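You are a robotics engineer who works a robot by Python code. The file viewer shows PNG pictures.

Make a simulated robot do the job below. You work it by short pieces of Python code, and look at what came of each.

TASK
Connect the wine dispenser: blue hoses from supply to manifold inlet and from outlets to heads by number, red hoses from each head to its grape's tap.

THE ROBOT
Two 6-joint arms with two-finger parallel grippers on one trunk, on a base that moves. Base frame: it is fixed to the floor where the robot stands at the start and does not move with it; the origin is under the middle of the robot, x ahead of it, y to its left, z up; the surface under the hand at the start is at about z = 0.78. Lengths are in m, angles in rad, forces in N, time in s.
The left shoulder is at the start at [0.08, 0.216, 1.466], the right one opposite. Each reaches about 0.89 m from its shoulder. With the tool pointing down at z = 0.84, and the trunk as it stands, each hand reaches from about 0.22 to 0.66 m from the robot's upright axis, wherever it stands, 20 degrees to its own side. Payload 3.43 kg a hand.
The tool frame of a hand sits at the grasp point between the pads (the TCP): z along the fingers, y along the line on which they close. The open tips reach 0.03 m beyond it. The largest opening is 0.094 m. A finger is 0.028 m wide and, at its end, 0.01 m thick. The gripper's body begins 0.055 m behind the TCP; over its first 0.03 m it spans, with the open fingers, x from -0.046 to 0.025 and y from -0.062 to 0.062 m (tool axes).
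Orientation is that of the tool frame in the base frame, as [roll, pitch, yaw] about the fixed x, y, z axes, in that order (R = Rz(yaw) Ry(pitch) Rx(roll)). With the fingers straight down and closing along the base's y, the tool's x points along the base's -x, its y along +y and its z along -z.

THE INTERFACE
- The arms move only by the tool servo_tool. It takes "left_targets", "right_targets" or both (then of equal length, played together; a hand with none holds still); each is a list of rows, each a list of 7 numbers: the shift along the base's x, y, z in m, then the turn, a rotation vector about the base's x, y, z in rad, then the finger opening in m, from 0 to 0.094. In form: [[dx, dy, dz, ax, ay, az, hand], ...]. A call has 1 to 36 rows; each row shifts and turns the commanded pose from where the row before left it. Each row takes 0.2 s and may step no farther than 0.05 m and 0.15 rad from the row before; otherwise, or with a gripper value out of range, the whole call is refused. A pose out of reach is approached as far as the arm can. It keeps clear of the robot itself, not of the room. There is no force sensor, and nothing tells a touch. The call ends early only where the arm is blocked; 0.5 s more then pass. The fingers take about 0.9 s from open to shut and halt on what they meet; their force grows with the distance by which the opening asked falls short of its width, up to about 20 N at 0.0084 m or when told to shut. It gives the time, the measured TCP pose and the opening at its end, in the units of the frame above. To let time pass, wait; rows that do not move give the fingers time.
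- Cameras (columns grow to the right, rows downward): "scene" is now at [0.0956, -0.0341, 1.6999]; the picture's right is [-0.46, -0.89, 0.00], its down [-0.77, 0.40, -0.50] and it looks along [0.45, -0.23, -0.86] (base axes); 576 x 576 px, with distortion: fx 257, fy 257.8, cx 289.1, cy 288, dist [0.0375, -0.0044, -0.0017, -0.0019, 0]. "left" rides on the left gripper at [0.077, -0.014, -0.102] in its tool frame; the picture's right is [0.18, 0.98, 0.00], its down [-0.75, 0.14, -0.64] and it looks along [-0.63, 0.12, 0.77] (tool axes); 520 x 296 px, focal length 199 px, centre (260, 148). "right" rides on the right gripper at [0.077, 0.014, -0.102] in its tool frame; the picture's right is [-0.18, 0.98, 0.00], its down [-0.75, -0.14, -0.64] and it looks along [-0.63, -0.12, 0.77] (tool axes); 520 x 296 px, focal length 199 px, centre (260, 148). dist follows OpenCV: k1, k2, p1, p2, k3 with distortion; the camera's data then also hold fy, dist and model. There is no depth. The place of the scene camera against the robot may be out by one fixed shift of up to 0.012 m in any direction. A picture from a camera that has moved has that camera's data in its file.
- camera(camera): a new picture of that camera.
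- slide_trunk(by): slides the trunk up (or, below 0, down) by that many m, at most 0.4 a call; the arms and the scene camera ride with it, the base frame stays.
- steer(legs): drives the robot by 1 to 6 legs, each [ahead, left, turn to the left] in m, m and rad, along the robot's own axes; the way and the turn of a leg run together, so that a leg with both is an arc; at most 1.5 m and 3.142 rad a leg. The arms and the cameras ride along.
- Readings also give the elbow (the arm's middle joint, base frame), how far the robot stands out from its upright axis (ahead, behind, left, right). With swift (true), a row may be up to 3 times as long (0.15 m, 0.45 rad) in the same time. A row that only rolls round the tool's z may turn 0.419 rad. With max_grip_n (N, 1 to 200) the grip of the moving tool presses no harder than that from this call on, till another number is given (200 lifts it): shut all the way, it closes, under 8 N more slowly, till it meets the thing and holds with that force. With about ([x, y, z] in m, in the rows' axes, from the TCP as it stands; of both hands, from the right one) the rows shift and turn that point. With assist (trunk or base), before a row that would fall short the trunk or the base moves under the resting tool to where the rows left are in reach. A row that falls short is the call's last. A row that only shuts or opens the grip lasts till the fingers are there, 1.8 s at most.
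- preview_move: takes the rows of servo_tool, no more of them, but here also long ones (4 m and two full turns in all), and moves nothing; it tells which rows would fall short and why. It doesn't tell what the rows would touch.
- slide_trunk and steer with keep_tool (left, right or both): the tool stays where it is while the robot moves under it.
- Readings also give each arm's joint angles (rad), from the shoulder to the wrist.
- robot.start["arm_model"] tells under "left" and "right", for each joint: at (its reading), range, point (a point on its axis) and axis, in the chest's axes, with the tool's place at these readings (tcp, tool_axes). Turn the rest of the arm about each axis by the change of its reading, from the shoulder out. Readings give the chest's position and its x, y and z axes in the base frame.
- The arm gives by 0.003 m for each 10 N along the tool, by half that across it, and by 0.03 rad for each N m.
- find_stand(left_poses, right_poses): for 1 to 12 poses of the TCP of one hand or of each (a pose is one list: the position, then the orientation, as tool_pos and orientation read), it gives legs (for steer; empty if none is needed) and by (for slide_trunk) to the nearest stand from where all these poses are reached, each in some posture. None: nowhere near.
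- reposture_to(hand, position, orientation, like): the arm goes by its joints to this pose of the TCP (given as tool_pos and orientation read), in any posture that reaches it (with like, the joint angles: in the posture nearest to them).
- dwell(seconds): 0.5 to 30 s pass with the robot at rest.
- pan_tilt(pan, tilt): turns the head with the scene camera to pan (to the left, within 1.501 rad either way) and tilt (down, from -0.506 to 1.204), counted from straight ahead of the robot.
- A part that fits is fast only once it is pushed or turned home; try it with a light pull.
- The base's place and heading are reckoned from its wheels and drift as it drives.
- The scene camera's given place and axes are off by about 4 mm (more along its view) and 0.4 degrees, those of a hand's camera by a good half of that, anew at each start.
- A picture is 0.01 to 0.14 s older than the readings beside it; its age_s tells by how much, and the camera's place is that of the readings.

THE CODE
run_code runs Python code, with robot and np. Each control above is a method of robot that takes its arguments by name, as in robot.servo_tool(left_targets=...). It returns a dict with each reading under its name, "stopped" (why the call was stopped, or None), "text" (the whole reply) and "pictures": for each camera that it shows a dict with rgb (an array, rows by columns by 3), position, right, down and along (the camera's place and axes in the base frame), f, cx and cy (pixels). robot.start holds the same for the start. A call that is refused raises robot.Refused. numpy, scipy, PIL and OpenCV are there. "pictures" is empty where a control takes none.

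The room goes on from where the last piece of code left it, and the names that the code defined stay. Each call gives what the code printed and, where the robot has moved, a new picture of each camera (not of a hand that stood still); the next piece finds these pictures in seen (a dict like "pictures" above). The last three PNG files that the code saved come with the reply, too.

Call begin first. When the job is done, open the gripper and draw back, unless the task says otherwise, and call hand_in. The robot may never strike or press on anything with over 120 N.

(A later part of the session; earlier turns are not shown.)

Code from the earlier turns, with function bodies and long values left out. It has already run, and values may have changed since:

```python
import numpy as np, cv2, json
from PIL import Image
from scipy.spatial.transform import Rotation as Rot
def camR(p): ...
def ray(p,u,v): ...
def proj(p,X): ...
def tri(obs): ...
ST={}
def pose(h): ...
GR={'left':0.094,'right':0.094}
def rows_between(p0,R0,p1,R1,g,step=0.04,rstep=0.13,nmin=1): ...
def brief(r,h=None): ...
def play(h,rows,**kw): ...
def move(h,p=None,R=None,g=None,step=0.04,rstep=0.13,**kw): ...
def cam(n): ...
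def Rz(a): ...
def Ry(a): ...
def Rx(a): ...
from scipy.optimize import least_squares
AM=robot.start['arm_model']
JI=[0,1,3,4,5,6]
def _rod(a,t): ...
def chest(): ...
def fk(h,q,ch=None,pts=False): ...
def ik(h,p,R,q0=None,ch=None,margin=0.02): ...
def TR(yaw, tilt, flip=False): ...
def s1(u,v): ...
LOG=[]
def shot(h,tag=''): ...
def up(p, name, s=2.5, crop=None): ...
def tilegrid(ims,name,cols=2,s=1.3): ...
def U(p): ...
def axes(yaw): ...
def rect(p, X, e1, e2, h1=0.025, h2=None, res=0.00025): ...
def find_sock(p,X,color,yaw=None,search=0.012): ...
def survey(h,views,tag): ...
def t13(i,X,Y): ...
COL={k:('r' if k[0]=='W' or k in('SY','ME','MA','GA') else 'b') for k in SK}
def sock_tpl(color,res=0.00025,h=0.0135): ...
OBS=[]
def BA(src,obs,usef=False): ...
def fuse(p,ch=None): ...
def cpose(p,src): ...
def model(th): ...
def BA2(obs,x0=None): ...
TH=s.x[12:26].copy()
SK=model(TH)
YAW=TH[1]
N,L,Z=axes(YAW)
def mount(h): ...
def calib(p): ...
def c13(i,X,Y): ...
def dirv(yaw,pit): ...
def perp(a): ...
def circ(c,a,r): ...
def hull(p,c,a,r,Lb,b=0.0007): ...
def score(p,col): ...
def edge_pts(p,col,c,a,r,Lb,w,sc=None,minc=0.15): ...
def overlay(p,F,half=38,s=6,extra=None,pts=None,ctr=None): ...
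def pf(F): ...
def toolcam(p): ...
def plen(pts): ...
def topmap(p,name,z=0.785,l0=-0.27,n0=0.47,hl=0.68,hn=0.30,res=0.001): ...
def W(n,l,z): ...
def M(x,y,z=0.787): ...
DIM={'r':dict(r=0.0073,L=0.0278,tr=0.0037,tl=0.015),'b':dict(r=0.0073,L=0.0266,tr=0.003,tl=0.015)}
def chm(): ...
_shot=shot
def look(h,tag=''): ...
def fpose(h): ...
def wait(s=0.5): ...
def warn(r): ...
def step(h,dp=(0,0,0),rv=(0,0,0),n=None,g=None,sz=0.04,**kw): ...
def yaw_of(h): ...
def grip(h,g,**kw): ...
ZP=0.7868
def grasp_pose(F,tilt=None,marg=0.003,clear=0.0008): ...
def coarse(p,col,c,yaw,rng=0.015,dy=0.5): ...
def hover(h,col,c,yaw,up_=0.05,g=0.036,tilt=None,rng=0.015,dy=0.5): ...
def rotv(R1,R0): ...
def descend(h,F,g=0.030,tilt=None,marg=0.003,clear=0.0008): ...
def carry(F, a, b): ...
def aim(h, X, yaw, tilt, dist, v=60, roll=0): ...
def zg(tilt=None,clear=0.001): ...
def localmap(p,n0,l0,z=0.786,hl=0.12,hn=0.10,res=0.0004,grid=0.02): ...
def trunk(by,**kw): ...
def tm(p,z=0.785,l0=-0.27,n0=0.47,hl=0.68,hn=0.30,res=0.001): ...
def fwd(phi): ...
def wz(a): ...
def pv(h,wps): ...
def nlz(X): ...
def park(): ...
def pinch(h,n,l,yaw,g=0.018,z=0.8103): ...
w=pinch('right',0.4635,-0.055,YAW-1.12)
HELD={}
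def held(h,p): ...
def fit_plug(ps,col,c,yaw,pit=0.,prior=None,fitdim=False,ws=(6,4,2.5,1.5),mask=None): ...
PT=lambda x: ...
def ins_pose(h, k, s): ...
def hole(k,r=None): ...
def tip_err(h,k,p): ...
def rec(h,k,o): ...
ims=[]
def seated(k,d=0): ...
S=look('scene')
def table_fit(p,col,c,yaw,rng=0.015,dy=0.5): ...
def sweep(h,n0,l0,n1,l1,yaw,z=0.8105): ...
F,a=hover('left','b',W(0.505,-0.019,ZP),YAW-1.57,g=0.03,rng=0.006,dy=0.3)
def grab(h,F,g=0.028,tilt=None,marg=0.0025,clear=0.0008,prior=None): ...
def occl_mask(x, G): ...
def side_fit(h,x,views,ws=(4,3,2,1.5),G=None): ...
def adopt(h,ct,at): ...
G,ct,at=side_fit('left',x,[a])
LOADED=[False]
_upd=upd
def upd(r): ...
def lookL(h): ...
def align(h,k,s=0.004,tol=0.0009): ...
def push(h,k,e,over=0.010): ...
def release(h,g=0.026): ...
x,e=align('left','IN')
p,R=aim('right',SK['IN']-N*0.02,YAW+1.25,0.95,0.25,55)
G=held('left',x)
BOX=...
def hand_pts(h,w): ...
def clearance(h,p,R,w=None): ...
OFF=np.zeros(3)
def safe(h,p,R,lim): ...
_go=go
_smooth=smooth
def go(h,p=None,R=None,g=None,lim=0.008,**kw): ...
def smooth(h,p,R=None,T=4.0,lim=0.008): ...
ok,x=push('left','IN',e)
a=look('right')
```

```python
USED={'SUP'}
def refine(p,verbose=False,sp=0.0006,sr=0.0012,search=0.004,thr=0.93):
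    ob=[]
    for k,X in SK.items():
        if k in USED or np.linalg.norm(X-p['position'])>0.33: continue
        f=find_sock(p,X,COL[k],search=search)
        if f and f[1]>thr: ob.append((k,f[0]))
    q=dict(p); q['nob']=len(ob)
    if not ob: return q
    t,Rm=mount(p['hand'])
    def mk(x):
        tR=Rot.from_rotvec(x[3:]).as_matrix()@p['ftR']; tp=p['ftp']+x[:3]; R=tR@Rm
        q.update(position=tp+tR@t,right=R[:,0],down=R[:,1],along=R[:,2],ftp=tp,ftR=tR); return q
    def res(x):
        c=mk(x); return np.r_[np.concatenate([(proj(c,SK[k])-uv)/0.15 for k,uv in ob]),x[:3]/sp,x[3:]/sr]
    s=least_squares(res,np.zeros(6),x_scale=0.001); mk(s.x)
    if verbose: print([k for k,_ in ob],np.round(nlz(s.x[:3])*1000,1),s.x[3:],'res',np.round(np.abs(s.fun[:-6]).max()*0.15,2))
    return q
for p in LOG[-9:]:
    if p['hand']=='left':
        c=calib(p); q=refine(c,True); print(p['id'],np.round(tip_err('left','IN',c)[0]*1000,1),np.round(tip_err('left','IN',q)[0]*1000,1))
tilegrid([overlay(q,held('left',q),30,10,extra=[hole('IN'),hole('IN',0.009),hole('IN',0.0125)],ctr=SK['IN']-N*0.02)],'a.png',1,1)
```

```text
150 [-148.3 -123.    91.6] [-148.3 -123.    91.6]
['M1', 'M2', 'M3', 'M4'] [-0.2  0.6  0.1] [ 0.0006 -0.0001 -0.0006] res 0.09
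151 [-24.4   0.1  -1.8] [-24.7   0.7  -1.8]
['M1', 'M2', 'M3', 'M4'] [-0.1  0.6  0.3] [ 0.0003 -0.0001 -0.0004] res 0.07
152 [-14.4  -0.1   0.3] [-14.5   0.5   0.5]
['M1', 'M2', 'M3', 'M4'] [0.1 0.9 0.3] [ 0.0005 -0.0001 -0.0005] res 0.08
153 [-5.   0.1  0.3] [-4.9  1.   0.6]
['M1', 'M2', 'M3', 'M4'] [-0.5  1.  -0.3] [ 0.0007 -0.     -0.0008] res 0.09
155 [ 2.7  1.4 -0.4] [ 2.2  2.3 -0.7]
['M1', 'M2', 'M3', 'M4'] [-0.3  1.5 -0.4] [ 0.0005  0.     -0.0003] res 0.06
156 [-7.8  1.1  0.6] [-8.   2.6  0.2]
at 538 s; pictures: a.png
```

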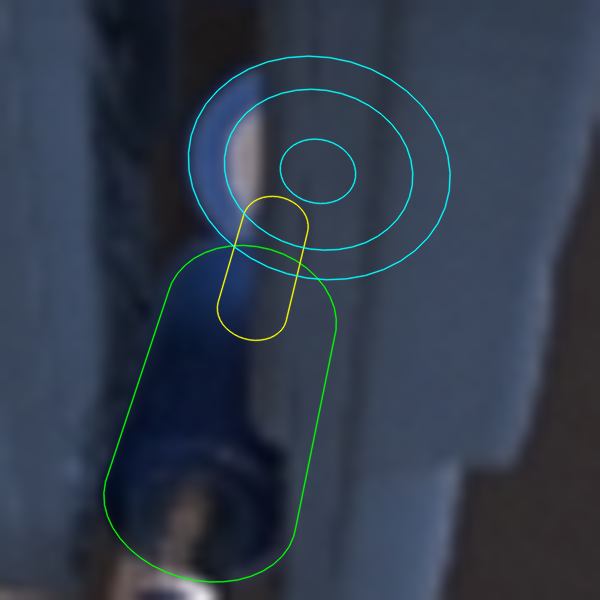

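```python
def refit_model(obs):
    Cs={i:calib(LOG[i]) for i in set(o[0] for o in obs)}
    s=least_squares(lambda th:np.concatenate([proj(Cs[i],model(th)[k])-uv for i,k,uv,_ in obs]),TH,loss='soft_l1',f_scale=0.5,x_scale=0.001)
    print(s.x,np.sqrt(np.mean(s.fun**2))); return s.x
def refit_rigid(obs,yawfree=False):
    Cs={i:calib(LOG[i]) for i in set(o[0] for o in obs)}
    s=least_squares(lambda d:np.concatenate([proj(Cs[i],SK[k]+d)-uv for i,k,uv,_ in obs]),np.zeros(3),loss='soft_l1',f_scale=0.5,x_scale=0.001); return s.x
BIAS={}
for h in['left','right']:
    BIAS[h]=refit_rigid([o for o in OBS if LOG[o[0]]['hand']==h]); print(h,nlz(BIAS[h]))
def lookR(h):
    p=lookL(h); 
    p['position']=p['position']-BIAS[h]; p['ftp']=p['ftp']-BIAS[h]
    return refine(p)
def show(h,k,x,pre=''):
    e,an=tip_err(h,k,x); print(pre,'tip',np.round(e*1000,1),'ang',np.round(an,3),'nob',x['nob'],'w',ST[h+'_gripper_width']); return e
def align(h,k,s=0.003):
    p,R=ins_pose(h,k,s+0.020); go(h,p+BIAS[h],R,sz=0.02); x=lookR(h); e=show(h,k,x)
    step(h,N*(-s-0.009-e[0])-L*e[1]-Z*e[2],rotv(R,x['ftR']),n=3); wait(0.5); x=lookR(h); e=show(h,k,x)
    step(h,N*(-s-e[0])-0.8*(L*e[1]+Z*e[2]),n=3); wait(0.5); x=lookR(h); e=show(h,k,x)
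    for t in range(2):
        if np.hypot(e[1],e[2])<0.001: break
        step(h,-0.8*(L*e[1]+Z*e[2])+N*0.5*(-s-e[0]),n=2); wait(0.5); x=lookR(h); e=show(h,k,x)
    return x,e
def push(h,k,e,over=0.010):
    tl=DIM[COL[k]]['tl']; cmd=e[0]; ok=False; c0=chm()[0]
    def st(d,lat=np.zeros(3),n=3):
        nonlocal cmd
        step(h,N*d+lat,n=n); wait(0.5); cmd+=d; x=lookR(h)
        return x,show(h,k,x,'cmd %.1f lean %.1f'%(cmd*1000,(chest()[0]-c0)@N*1000))
    lat=lambda e,g:-g*(L*e[1]+Z*e[2])
    try:
        x,e=st(0.003-cmd,lat(e,0.5),3); LOADED[0]=True
        x,e=st(0.0075-cmd,lat(e,0.8),3)
        for t in range(2):
            if e[0]>0.0036: break
            x,e=st(0.0005,lat(e,1.0),2)
        if e[0]<0.0034:
            print('tip not in; backing off'); x,e=st(-0.016); return False,x
        x,e=st(0.016-cmd,n=4)
        if e[0]<0.007:
            print('stuck; backing off'); x,e=st(-0.026,n=5); return False,x
        x,e=st(tl+over-cmd,n=4); e1=e
        x,e=st(e1[0]-0.004-cmd,n=5)
        ok=e1[0]>tl-0.0015 and e[0]>e1[0]-0.0022
        x,e=st(e1[0]+0.006-cmd,n=3); x,e=st(e1[0]+0.0005-cmd,n=2)
    finally: LOADED[0]=False
    return ok,x
x,e=align('left','IN'); ok,x=push('left','IN',e); print(ok); a=look('right')
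tilegrid([overlay(a,seated('IN'),35,9),overlay(x,seated('IN'),35,9)],'a.png',2,1)
```

```text
left [ 0.     -0.0006 -0.0001]
right [ 0.0001 -0.0011  0.    ]
 tip [-23.8   1.1   0.7] ang [-0.001  0.   ] nob 4 w 0.0139
 tip [-13.2  -1.3  -0.1] ang [-0.002  0.001] nob 4 w 0.0139
 tip [-1.9 -1.1  0.2] ang [-0.001  0.   ] nob 4 w 0.0139
 tip [-2.4  1.  -1. ] ang [-0.001 -0.   ] nob 4 w 0.0139
 tip [-2.6 -0.7 -0.3] ang [-0.001 -0.   ] nob 4 w 0.0139
cmd 3.0 lean -0.0 tip [ 2.9 -0.6  0.8] ang [-0.001 -0.001] nob 4 w 0.0139
cmd 7.5 lean 0.5 tip [ 6.1 -0.1 -0.4] ang [ 0.003 -0.007] nob 4 w 0.0139
cmd 16.0 lean -1.8 tip [11.  -0.2 -0.5] ang [ 0.002 -0.013] nob 3 w 0.0139
cmd 25.5 lean -2.9 tip [16.3 -0.3 -1. ] ang [ 0.001 -0.023] nob 3 w 0.0139
cmd 12.3 lean 3.9 tip [15.9 -0.2 -0.6] ang [0.002 0.008] nob 3 w 0.0139
cmd 22.3 lean -2.5 tip [16.2 -0.2 -0.8] ang [ 0.001 -0.016] nob 3 w 0.0139
cmd 16.8 lean -0.0 tip [16.2 -0.2 -0.7] ang [ 0.004 -0.008] nob 3 w 0.0139
True
at 555 s; pictures: scene, left, a.png
```

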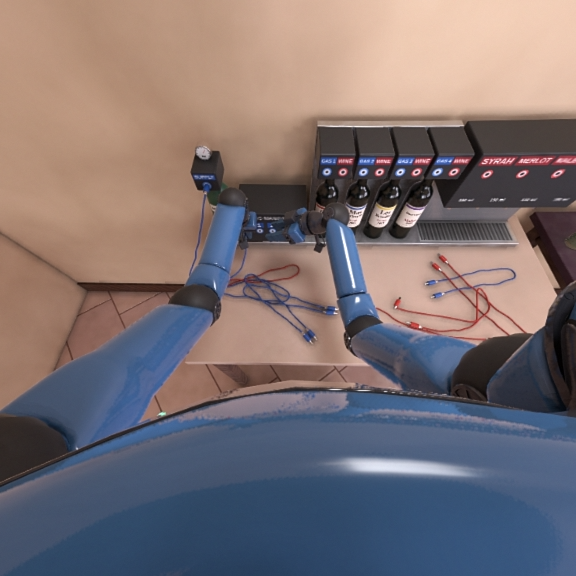

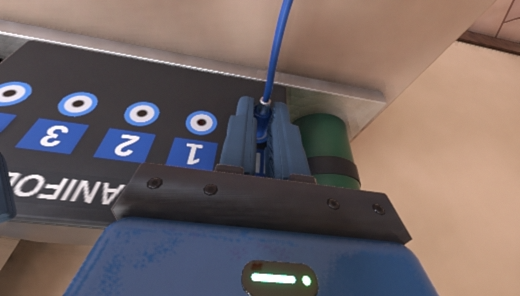

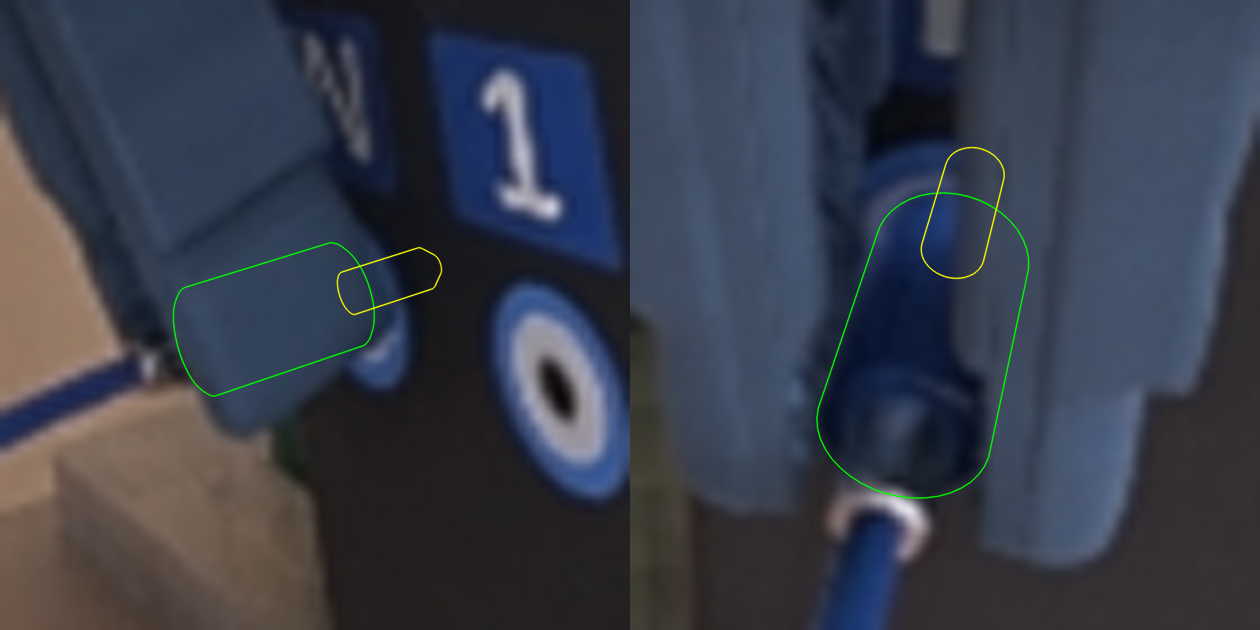

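```python
l=release('left'); USED.add('IN'); l=lookR('left'); a=lookR('right')
tilegrid([overlay(a,seated('IN'),30,9),overlay(l,seated('IN'),30,9)],'a.png',2,1)
go('right',W(0.50,-0.15,1.02),TR(YAW+0.9,0.9)); go('right',W(0.36,-0.62,1.05),TR(-0.6,0.6))
go('left',W(0.55,0.12,1.0),TR(YAW,0.3)); go('left',W(0.50,0.12,0.93),TR(YAW,-0.2),g=0.09); l1=look('left')
go('left',W(0.42,0.15,0.95),TR(YAW+0.3,0.1)); l2=look('left')
go('left',W(0.36,0.42,1.05),TR(YAW+0.4,0.5))
S=look('scene'); Image.fromarray(tm(S)).save('b.png'); tilegrid([U(l1)[90:],U(l2)[90:]],'c.png',1,2.4)
```

```text
Traceback (most recent call last):
  File "code69", line 5, in <module>
    go('left',W(0.55,0.12,1.0),TR(YAW,0.3)); go('left',W(0.50,0.12,0.93),TR(YAW,-0.2),g=0.09); l1=look('left')
                                             ~~^^^^^^^^^^^^^^^^^^^^^^^^^^^^^^^^^^^^^^^^^^^^^^
  File "code66", line 23, in go
    p0,R0_=fpose(h); safe(h,p0 if p is None else p,R0_ if R is None else R,lim); return _go(h,p,R,g,**kw)
                                                                                        ~~~^^^^^^^^^^^^^^
  File "code24", line 40, in go
    if e>0.001: raise RuntimeError('unreachable row %d/%d e=%.4f q=%s'%(k,len(rows),e,q))
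                ^^^^^^^^^^^^^^^^^^^^^^^^^^^^^^^^^^^^^^^^^^^^^^^^^^^^^^^^^^^^^^^^^^^^^^^^^
RuntimeError: unreachable row 1/4 e=0.0012 q=[-0.3808  0.4237  0.      1.6362 -0.0107 -2.0071  0.2197]
at 566 s; pictures: scene, right, left, a.png
```

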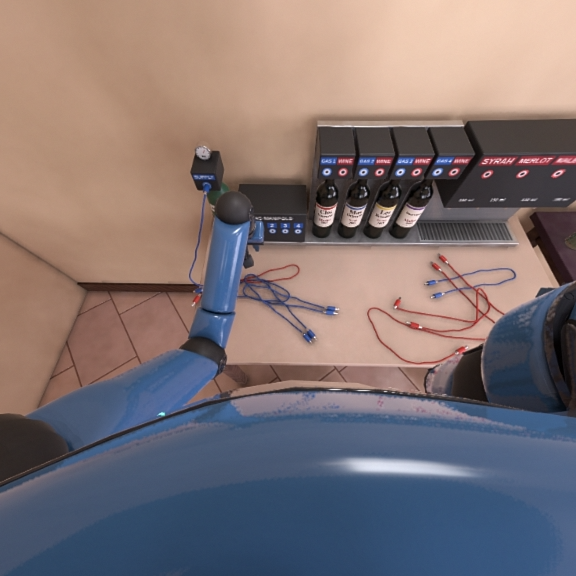

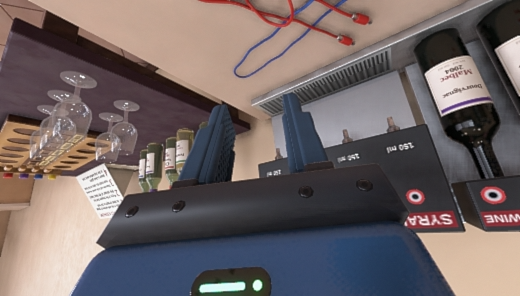

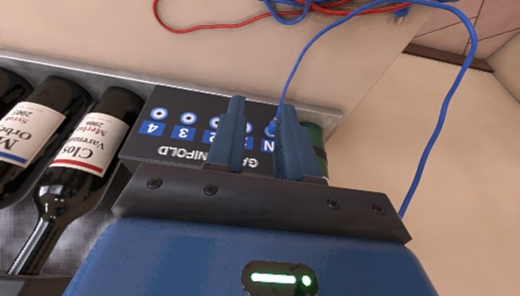

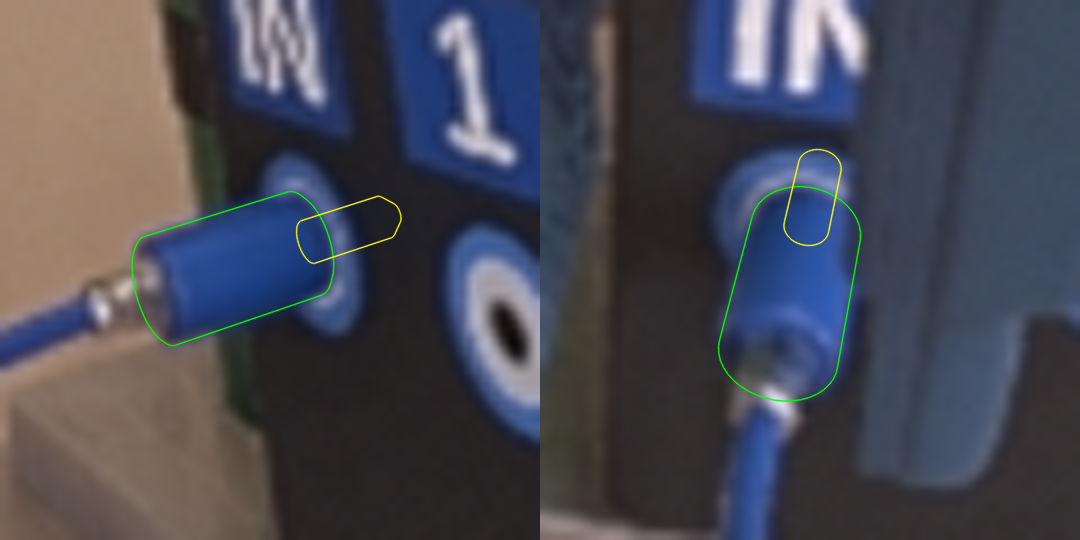

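```python
go('left',W(0.50,0.10,0.90),TR(YAW,0.1),g=0.09); l1=look('left')
go('left',W(0.44,0.13,0.90),TR(YAW+1.2,0.1)); l2=look('left')
go('left',W(0.38,0.15,1.0),TR(YAW+0.6,0.5)); go('left',W(0.33,0.42,1.05),TR(YAW+0.4,0.7))
S=look('scene'); Image.fromarray(tm(S)).save('b.png'); tilegrid([U(l1)[90:],U(l2)[90:]],'c.png',1,2.4)
```

```text
Traceback (most recent call last):
  File "code70", line 4, in <module>
    go('left',W(0.38,0.15,1.0),TR(YAW+0.6,0.5)); go('left',W(0.33,0.42,1.05),TR(YAW+0.4,0.7))
                                                 ~~^^^^^^^^^^^^^^^^^^^^^^^^^^^^^^^^^^^^^^^^^^
  File "code66", line 23, in go
    p0,R0_=fpose(h); safe(h,p0 if p is None else p,R0_ if R is None else R,lim); return _go(h,p,R,g,**kw)
                                                                                        ~~~^^^^^^^^^^^^^^
  File "code24", line 40, in go
    if e>0.001: raise RuntimeError('unreachable row %d/%d e=%.4f q=%s'%(k,len(rows),e,q))
                ^^^^^^^^^^^^^^^^^^^^^^^^^^^^^^^^^^^^^^^^^^^^^^^^^^^^^^^^^^^^^^^^^^^^^^^^^
RuntimeError: unreachable row 3/7 e=0.0020 q=[-0.0425 -0.2406  0.      2.5656 -0.2108 -1.7424  0.2728]
at 573 s; pictures: scene, left
```

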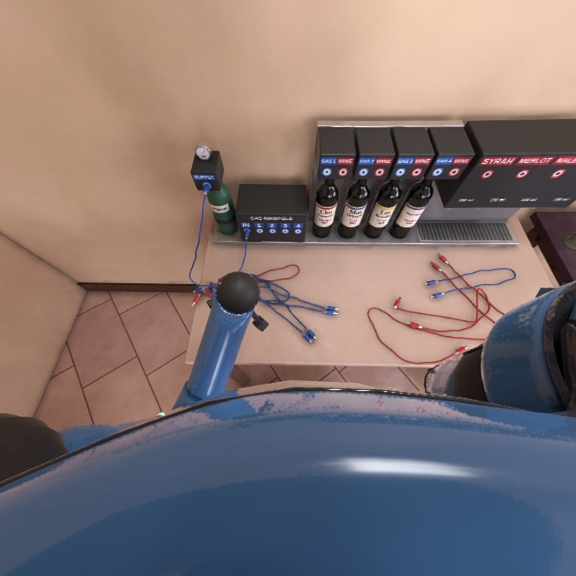

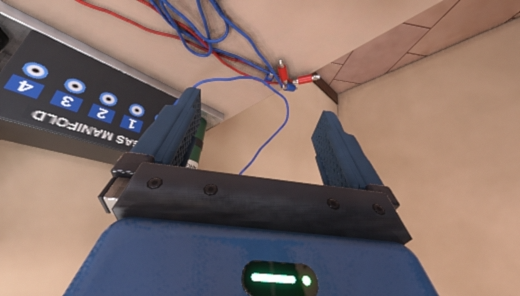

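```python
go('left',W(0.38,0.30,0.97),TR(YAW+0.8,0.45)); go('left',W(0.36,0.48,0.98),TR(YAW+0.8,0.45))
S=look('scene'); Image.fromarray(tm(S)).save('b.png'); tilegrid([U(l1)[90:],U(l2)[90:]],'c.png',1,2.4)
```

```text
at 578 s; pictures: scene, left, b.png, c.png
```

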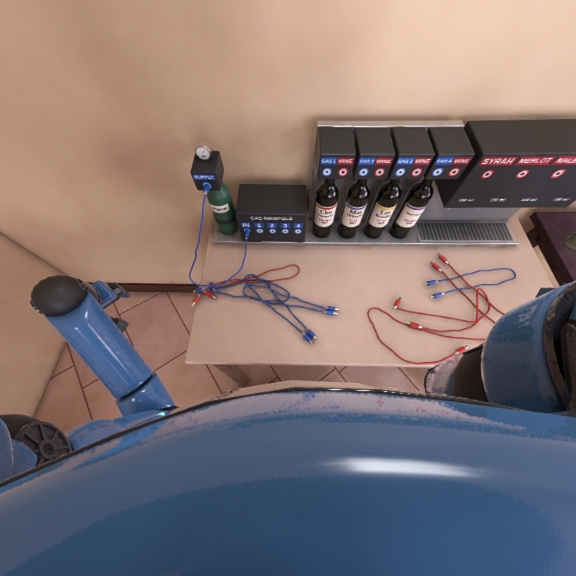

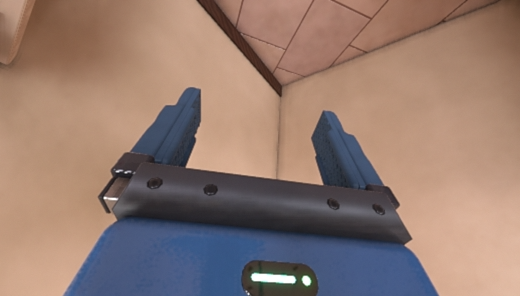

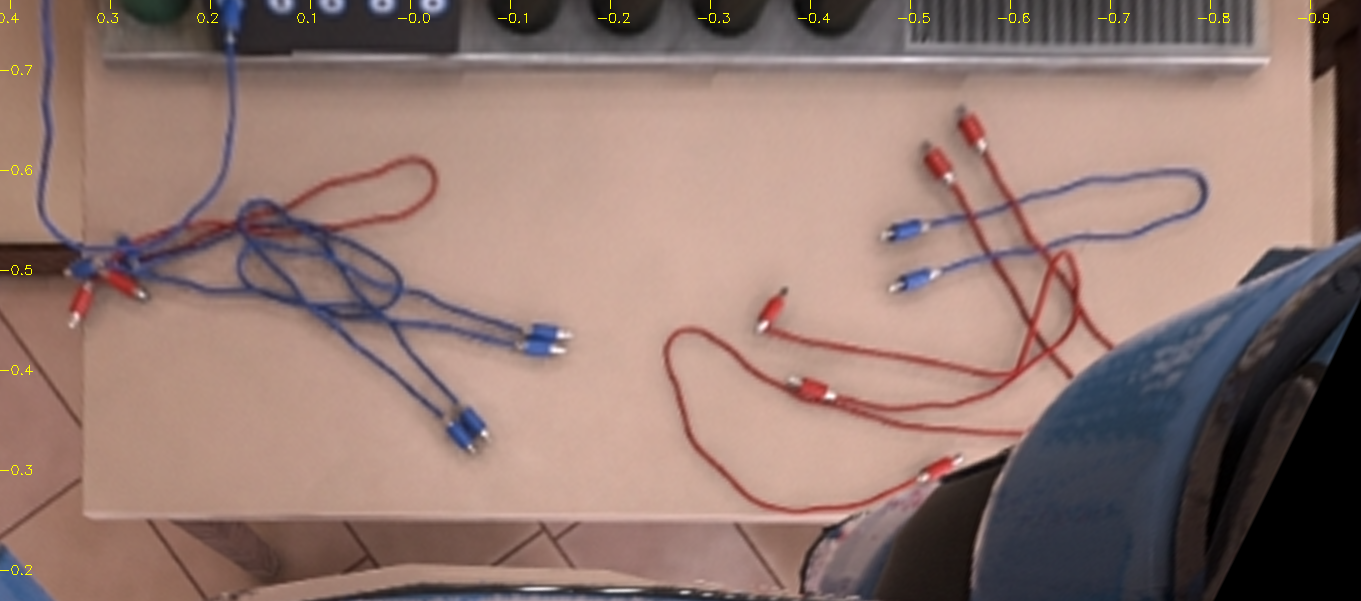

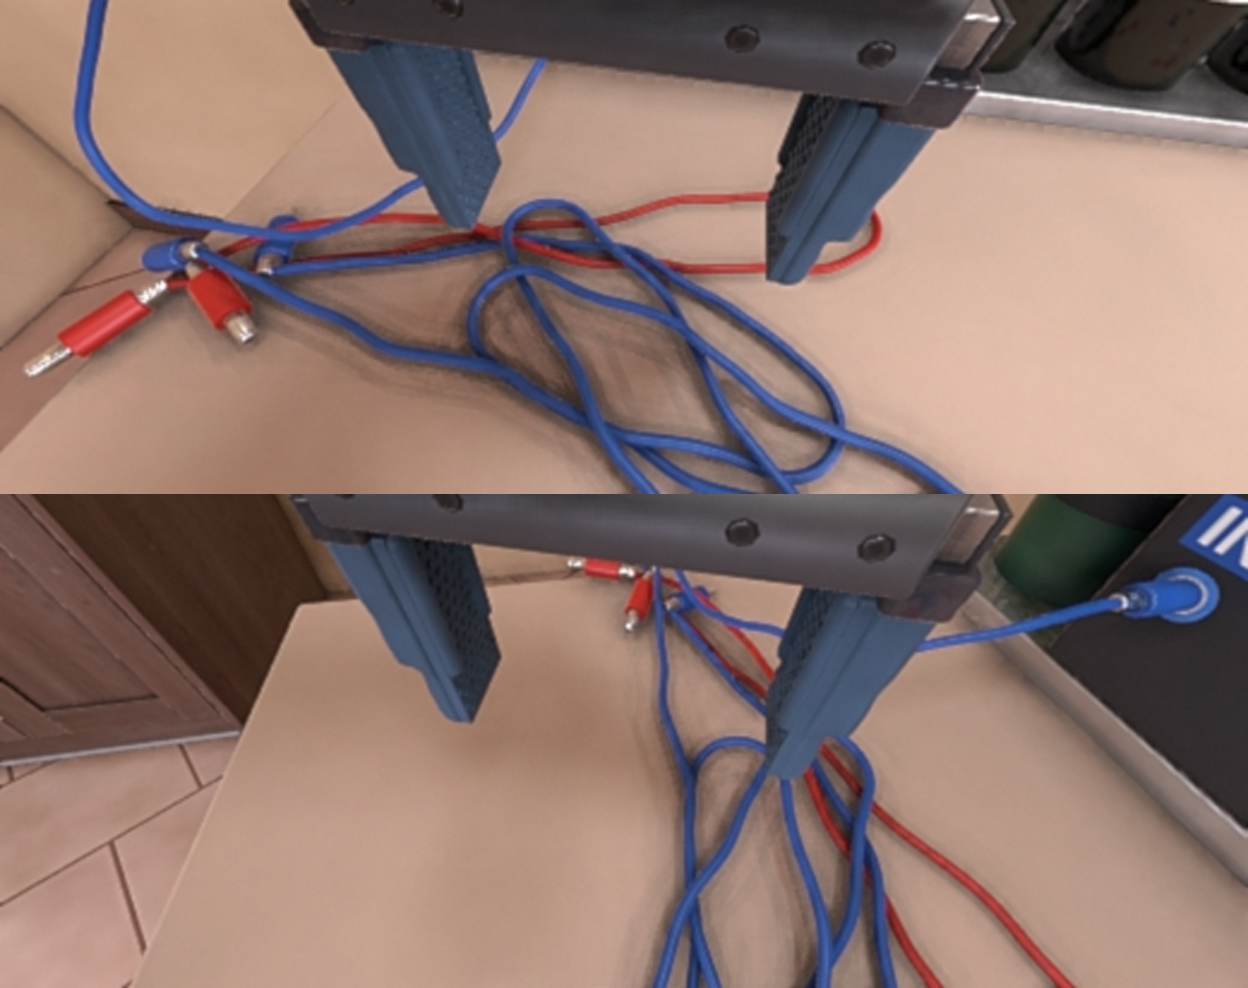

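```python
go('right',W(0.42,-0.25,0.97),TR(YAW,0.3),g=0.09); go('right',W(0.44,-0.03,0.90),TR(YAW,0.0)); a=look('right')
go('right',W(0.45,0.03,0.89),TR(YAW+1.4,-0.1)); b=look('right')
tilegrid([localmap(x,0.42,-0.03,0.784,0.135,0.12,0.0004) for x in(a,b)],'a.png',2,1)
```

```text
at 586 s; pictures: scene, right, a.png
```

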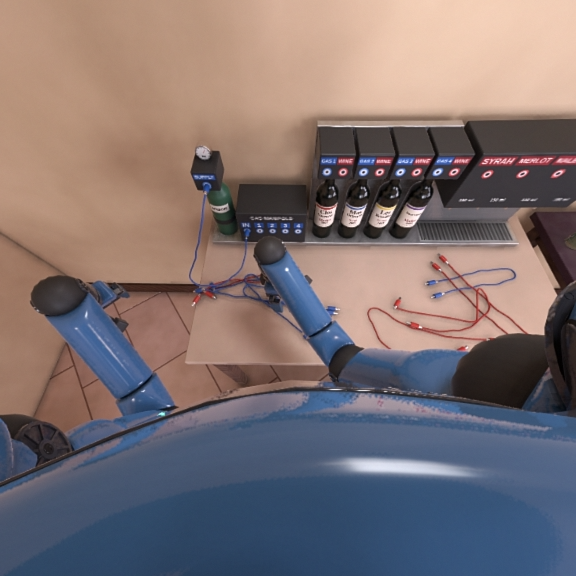

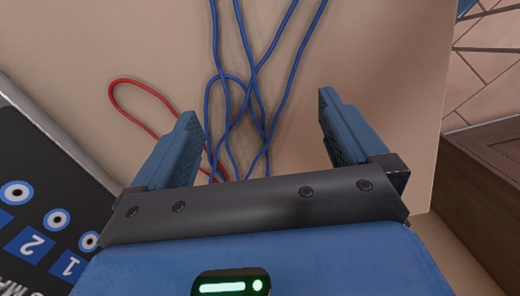

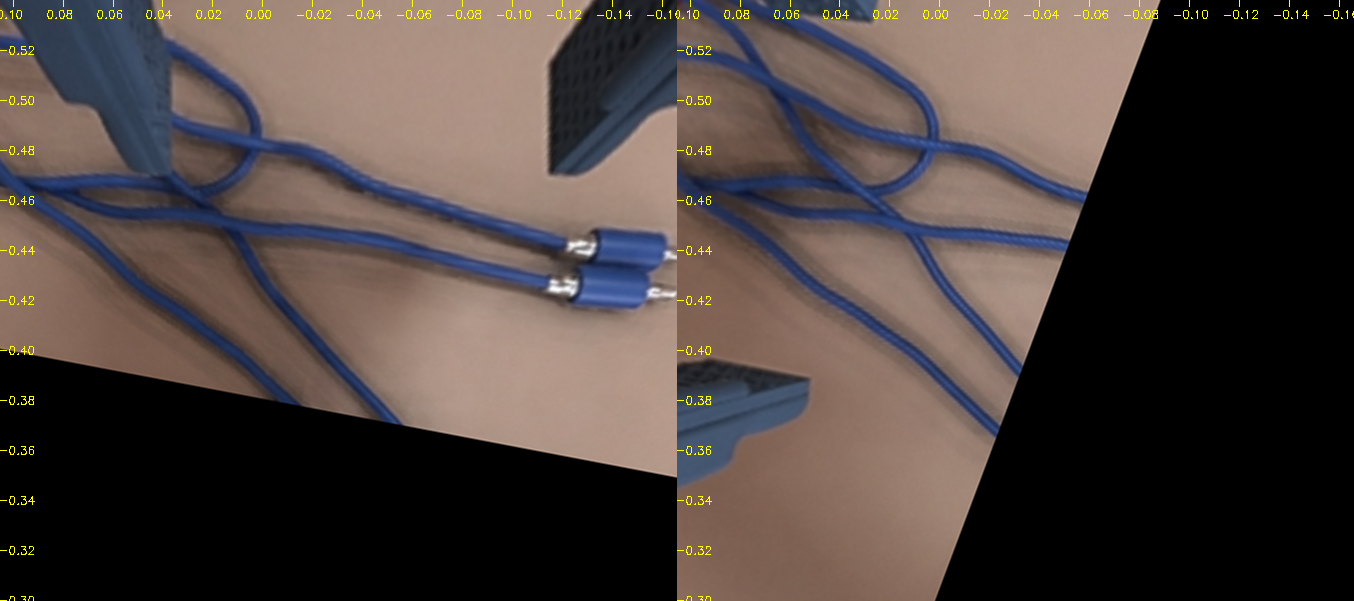

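```python
go('right',W(0.45,-0.04,0.90),TR(YAW-0.3,0.0),g=0.016); go('right',W(0.462,-0.055,0.86),TR(YAW-1.89,0.0))
w=pinch('right',0.4625,-0.055,YAW-1.89,g=0.014)
assert 0.003<w<0.006
step('right',Z*0.012,n=2); go('right',W(0.52,-0.055,0.822),TR(YAW-1.25,0),sz=0.02); step('right',-Z*0.009,n=2); grip('right',0.03); step('right',Z*0.05); wait(0.5)
F,a=hover('right','b',W(0.547,-0.14,ZP),YAW-1.25,g=0.034,rng=0.025)
tilegrid([overlay(a,F,60,5)],'a.png',1,1)
```

```text
Traceback (most recent call last):
  File "code73", line 2, in <module>
    go('right',W(0.45,-0.04,0.90),TR(YAW-0.3,0.0),g=0.016); go('right',W(0.462,-0.055,0.86),TR(YAW-1.89,0.0))
    ~~^^^^^^^^^^^^^^^^^^^^^^^^^^^^^^^^^^^^^^^^^^^^^^^^^^^^
  File "code66", line 23, in go
    p0,R0_=fpose(h); safe(h,p0 if p is None else p,R0_ if R is None else R,lim); return _go(h,p,R,g,**kw)
                                                                                        ~~~^^^^^^^^^^^^^^
  File "code24", line 40, in go
    if e>0.001: raise RuntimeError('unreachable row %d/%d e=%.4f q=%s'%(k,len(rows),e,q))
                ^^^^^^^^^^^^^^^^^^^^^^^^^^^^^^^^^^^^^^^^^^^^^^^^^^^^^^^^^^^^^^^^^^^^^^^^^
RuntimeError: unreachable row 3/14 e=0.0012 q=[-0.422   0.175   0.      1.7697 -0.0468 -2.0071 -0.3507]
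at 586 s; pictures: none, as the robot has not moved
```

```python
trunk(0.08)
go('right',W(0.45,0.0,0.90),TR(YAW+0.8,0.0),g=0.016); go('right',W(0.462,-0.055,0.86),TR(YAW-1.89,0.0))
w=pinch('right',0.4625,-0.055,YAW-1.89,g=0.014)
assert 0.003<w<0.006
step('right',Z*0.012,n=2); go('right',W(0.52,-0.055,0.822),TR(YAW-1.25,0),sz=0.02); step('right',-Z*0.009,n=2); grip('right',0.03); step('right',Z*0.05); wait(0.5)
F,a=hover('right','b',W(0.547,-0.14,ZP),YAW-1.25,g=0.034,rng=0.025)
tilegrid([overlay(a,F,60,5)],'a.png',1,1)
```

```text
chest z 1.4451 [-0.777, 0.063]
w 0.0043
c [ 0.4986 -0.2123  0.7868] yaw -2.714 pit -0.000 r 0.0073 L 0.0256 n 76 med 0.25
at 607 s; pictures: scene, right, left, a.png
```

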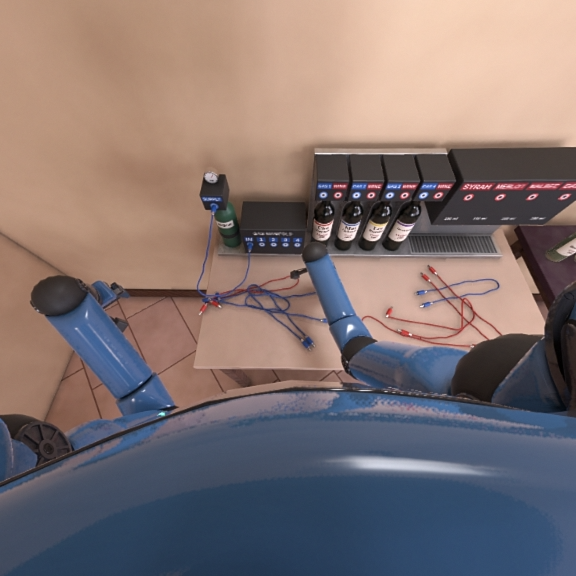

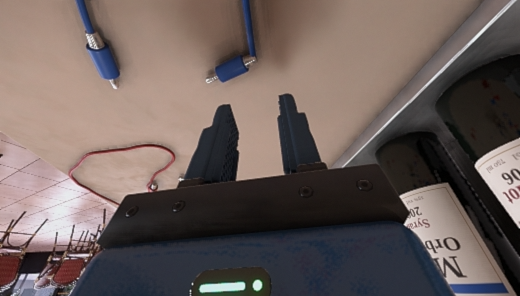

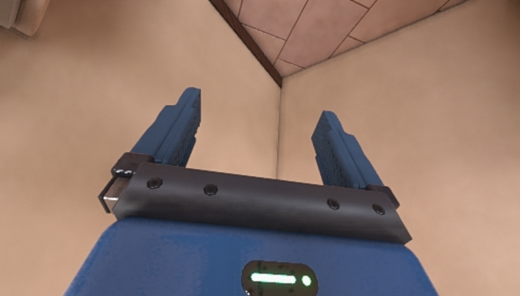

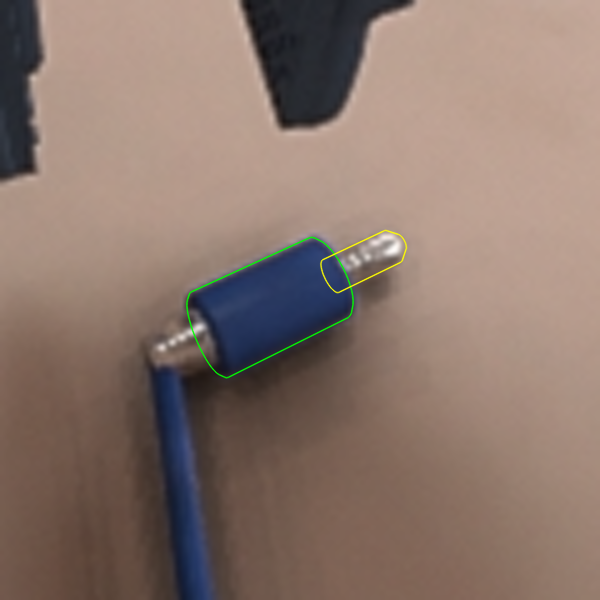

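```python
p,R=grasp_pose(F); print(ik('right',p+Z*0.05,R),ik('right',p,R))
F,a=hover('right','b',F['c'],F['yaw'],g=0.03,rng=0.004,dy=0.2,up_=0.04)
tilegrid(grab('right',F),'a.png',2,1)
```

```text
(array([-0.0692,  0.3949,  0.    ,  1.0834, -0.1056, -1.7591,  2.7784]), np.float64(4.7412936346385275e-09)) (array([-0.0692,  0.4574,  0.    ,  0.8187, -0.1037, -1.558 ,  2.7996]), np.float64(2.9635434755064704e-08))
c [ 0.4986 -0.2127  0.7868] yaw -2.723 pit -0.001 r 0.0073 L 0.0256 n 68 med 0.15
c [ 0.4983 -0.2126  0.7868] yaw -2.721 pit 0.000 r 0.0073 L 0.0256 n 72 med 0.15
err [ 0.0011 -0.0005  0.004 ]
err [0.0004 0.0004 0.0003]
c [ 0.4977 -0.2129  0.7868] yaw -2.719 pit 0.001 r 0.0073 L 0.0256 n 72 med 0.16
w 0.0139 ct [-0.0046  0.0002  0.0293] at [-0.9541  0.0046  0.2995]
w 0.0139
at 617 s; pictures: scene, right, a.png
```

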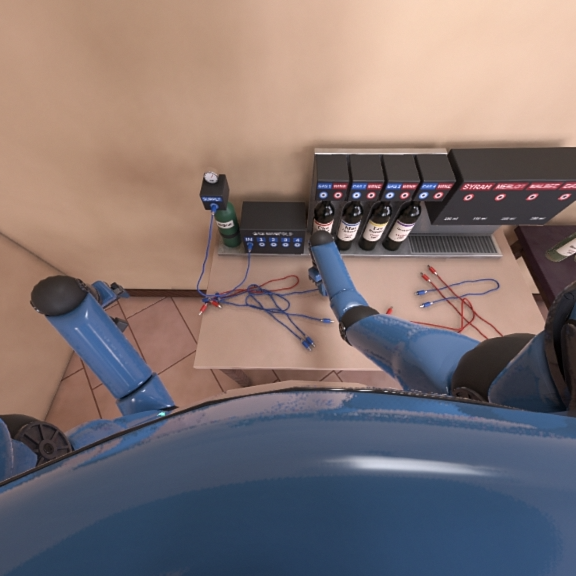

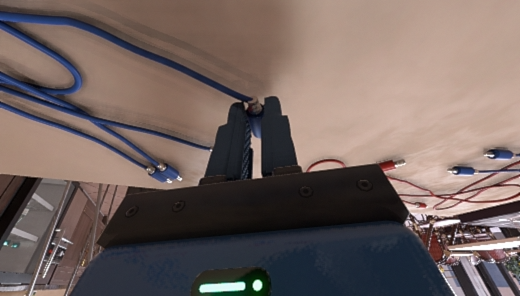

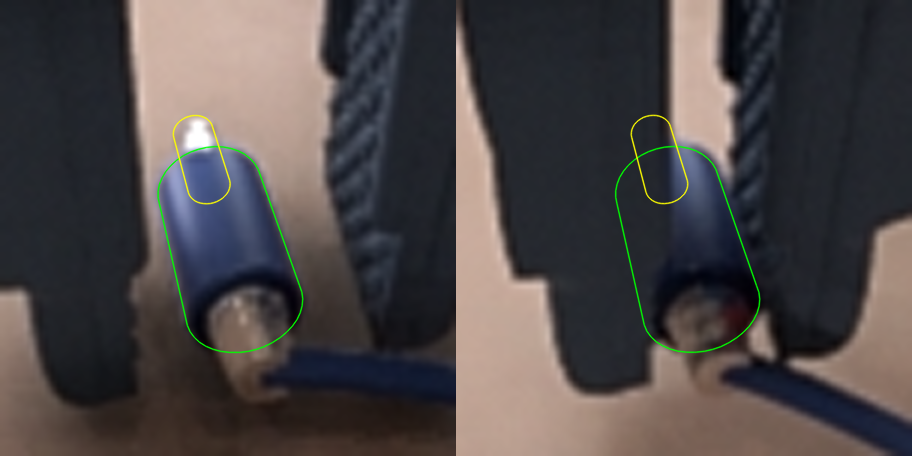

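```python
p,R=aim('left',W(0.48,0.10,0.84),YAW-0.9,0.85,0.42,60); print(nlz(p))
go('left',p,R)
smooth('right',W(0.50,-0.08,0.93),TR(YAW-1.6,0.35),3)
smooth('right',W(0.50,0.03,1.13),TR(YAW-0.3,0.8),3.6)
smooth('right',W(0.49,0.13,1.32),TR(YAW+0.4,1.25),3.6); ims=[U(look('left'))[110:296,110:410]]
smooth('right',W(0.49,0.13,1.42),TR(YAW+0.4,1.4),2.4); ims.append(U(look('left'))[110:296,110:410])
tilegrid(ims,'a.png',2,2.2); print(ST['right_gripper_width'])
```

```text
[0.3224 0.2891 1.0087]
!! ["left hand out of reach, approached as far as the arm can: row 10 (row 10: the arm would meet the robot's body; short by 0.013 m and 0.122 rad)"]
Traceback (most recent call last):
  File "code76", line 3, in <module>
    go('left',p,R)
    ~~^^^^^^^^^^^^
  File "code66", line 23, in go
    p0,R0_=fpose(h); safe(h,p0 if p is None else p,R0_ if R is None else R,lim); return _go(h,p,R,g,**kw)
                                                                                        ~~~^^^^^^^^^^^^^^
  File "code24", line 42, in go
    if warn(r): raise RuntimeError('move fell short')
                ^^^^^^^^^^^^^^^^^^^^^^^^^^^^^^^^^^^^^
RuntimeError: move fell short
at 619 s; pictures: scene, left
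```

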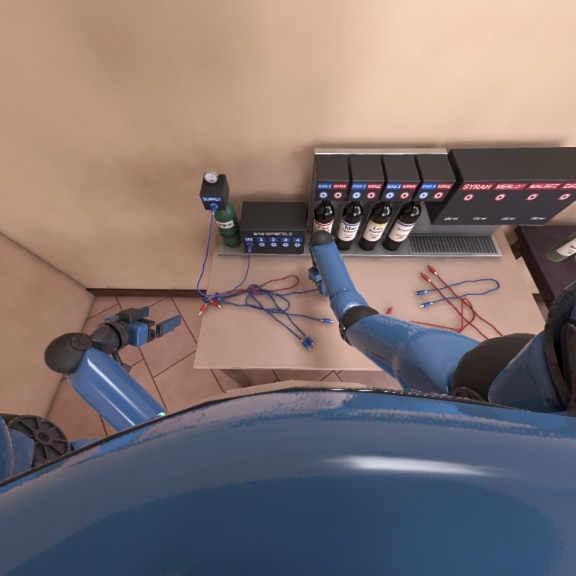

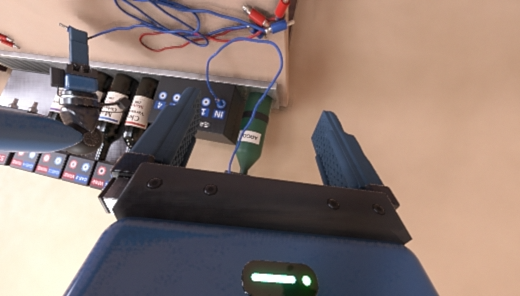

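```python
wait(0.5); go('left',W(0.42,0.36,1.0),TR(YAW-0.9,0.55))
smooth('right',W(0.50,-0.08,0.93),TR(YAW-1.6,0.35),3)
smooth('right',W(0.50,0.03,1.13),TR(YAW-0.3,0.8),3.6)
smooth('right',W(0.49,0.13,1.32),TR(YAW+0.4,1.25),3.6); ims=[U(look('left'))[110:296,150:450]]
smooth('right',W(0.49,0.13,1.42),TR(YAW+0.4,1.4),2.4); ims.append(U(look('left'))[110:296,150:450])
tilegrid(ims,'a.png',2,2.2); print(ST['right_gripper_width'])
```

```text
0.0139
at 637 s; pictures: scene, right, left, a.png
```

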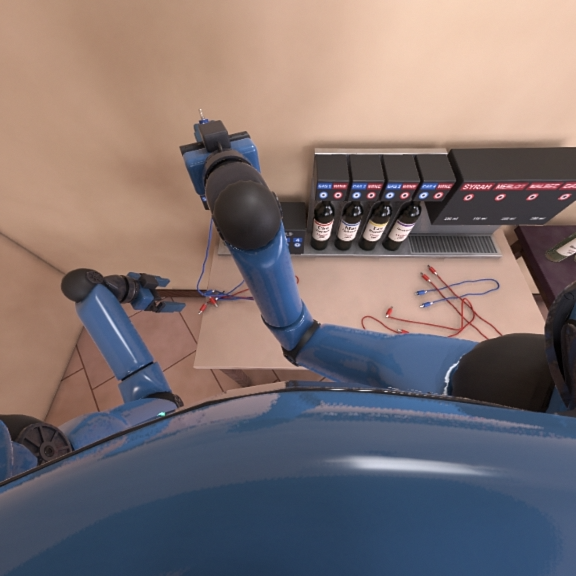

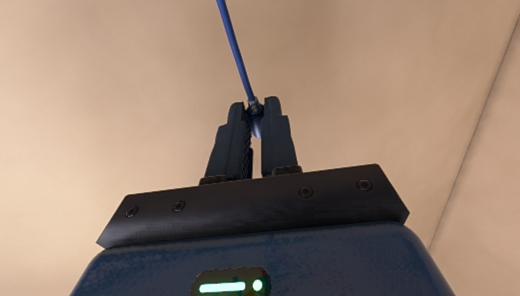

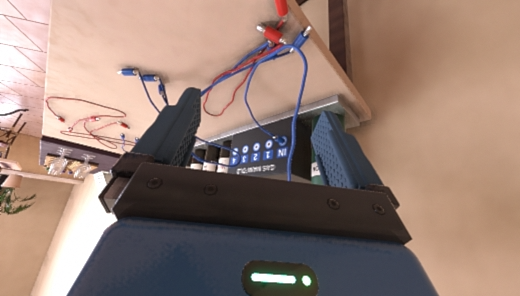

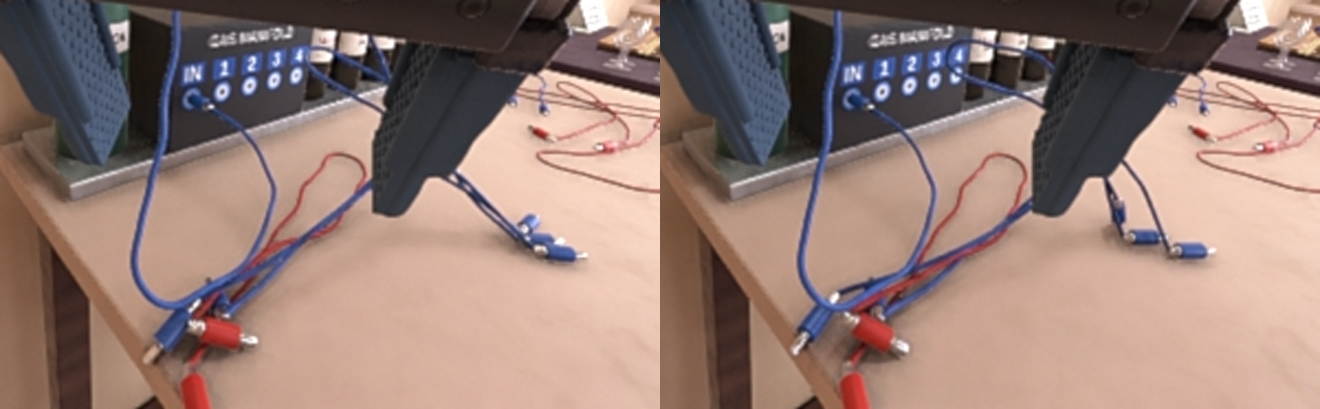

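```python
go('left',W(0.40,0.33,1.0),TR(YAW-1.25,0.85)); l=look('left'); up(l,'a.png',2.5)
```

```text
Traceback (most recent call last):
  File "code78", line 2, in <module>
    go('left',W(0.40,0.33,1.0),TR(YAW-1.25,0.85)); l=look('left'); up(l,'a.png',2.5)
    ~~^^^^^^^^^^^^^^^^^^^^^^^^^^^^^^^^^^^^^^^^^^^
  File "code66", line 23, in go
    p0,R0_=fpose(h); safe(h,p0 if p is None else p,R0_ if R is None else R,lim); return _go(h,p,R,g,**kw)
                                                                                        ~~~^^^^^^^^^^^^^^
  File "code24", line 40, in go
    if e>0.001: raise RuntimeError('unreachable row %d/%d e=%.4f q=%s'%(k,len(rows),e,q))
                ^^^^^^^^^^^^^^^^^^^^^^^^^^^^^^^^^^^^^^^^^^^^^^^^^^^^^^^^^^^^^^^^^^^^^^^^^
RuntimeError: unreachable row 3/4 e=0.0015 q=[ 0.5253  0.1164  0.      1.711   0.8885 -2.0071 -1.6109]
at 637 s; pictures: none, as the robot has not moved
```

```python
def margin(h,q):
    m=AM[h]; r=min(min(q[j]-m['range'][j][0],m['range'][j][1]-q[j]) for j in JI)
    return min(r,q[0]+0.95,q[3]-0.25)
def view_pose(h,X,yaws,tilts,dists,v=60,clr=0.02,pref=None):
    out=[]; q0=np.array(ST[h+'_joint angles'])
    for y in yaws:
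        for t in tilts:
            for d in dists:
                p,R=aim(h,X,y,t,d,v)
                if clearance(h,p,R)<clr: continue
                q,e=ik(h,p,R,q0,chm())
                if e<1e-4: out.append((min(margin(h,q),0.25)-(pref(y,t,d) if pref else 0),y,t,d,p,R,q))
    out.sort(key=lambda o:-o[0]); o=out[0]; print('view',np.round(o[:4],2),nlz(o[4]),o[6]); return o[4],o[5]
p,R=view_pose('left',W(0.48,0.10,0.88),YAW-np.array([0.5,0.7,0.9,1.1]),[0.7,0.9,1.1],[0.3,0.36,0.42],v=80)
go('left',p,R); l=look('left'); up(l,'a.png',2.5)
```

```text
view [ 0.25 -0.66  0.7   0.3 ] [0.362  0.1591 0.9946] [-0.1748 -0.4207  0.      2.2707  0.3239 -1.2266 -0.4953]
at 640 s; pictures: scene, left, a.png
```

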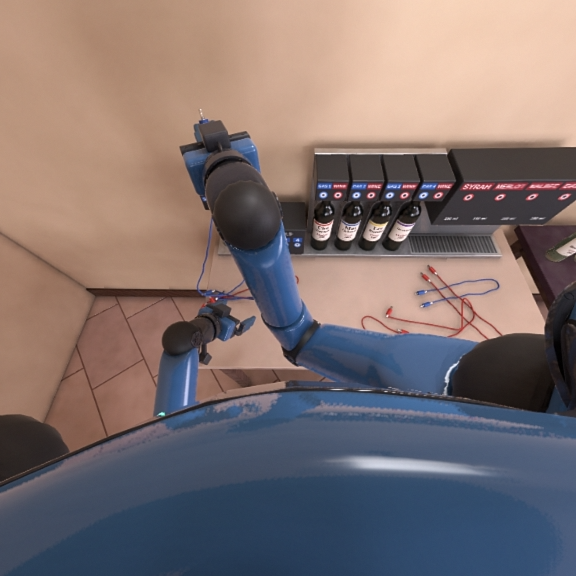

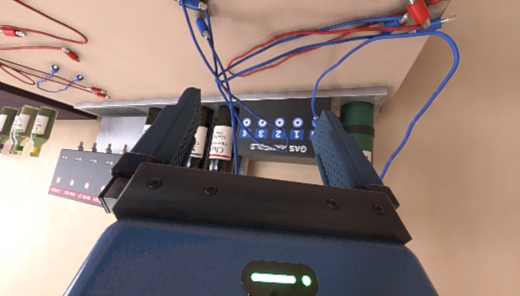

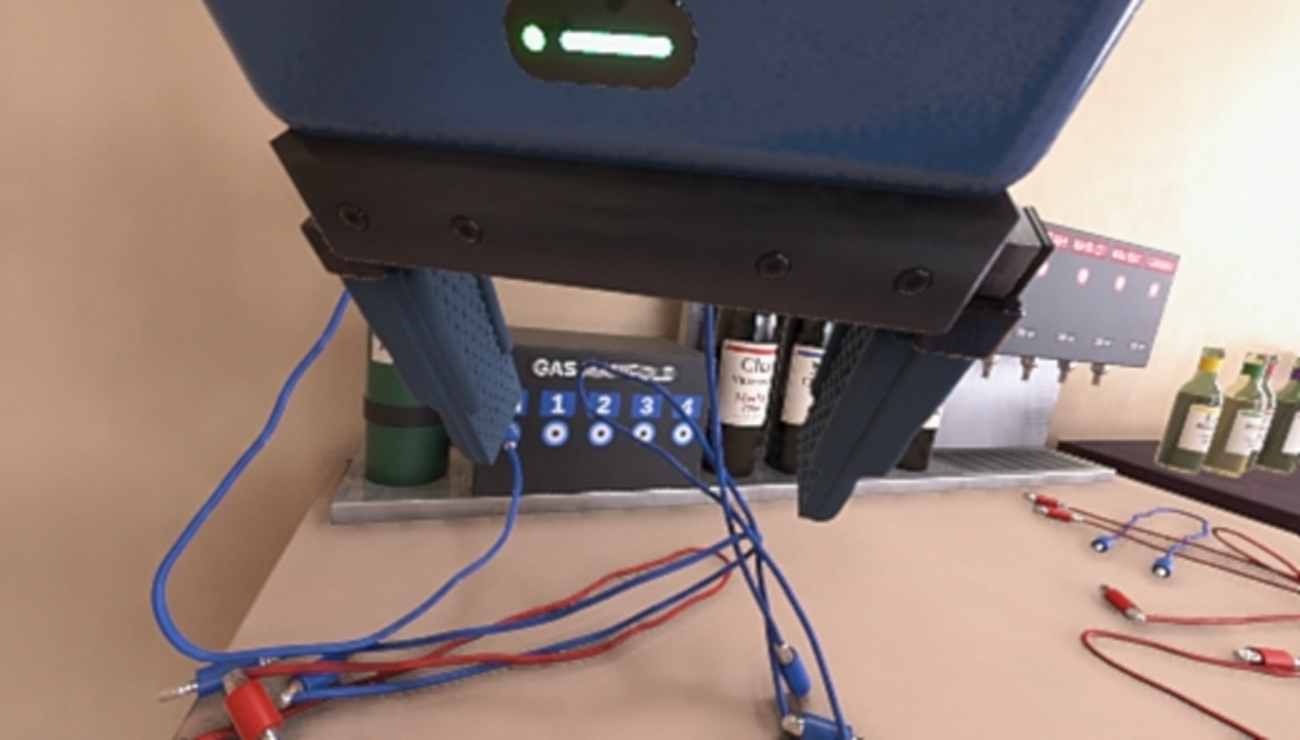

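```python
smooth('right',W(0.49,0.12,1.50),TR(YAW+0.4,1.5),2.4); ims=[U(look('left'))[100:296,110:410]]
smooth('right',W(0.49,0.12,1.58),TR(YAW+0.4,1.55),2.4); ims.append(U(look('left'))[100:296,110:410])
tilegrid(ims,'a.png',2,2.2); print(ST['right_gripper_width'])
```

```text
0.0139
at 647 s; pictures: scene, right, a.png
```

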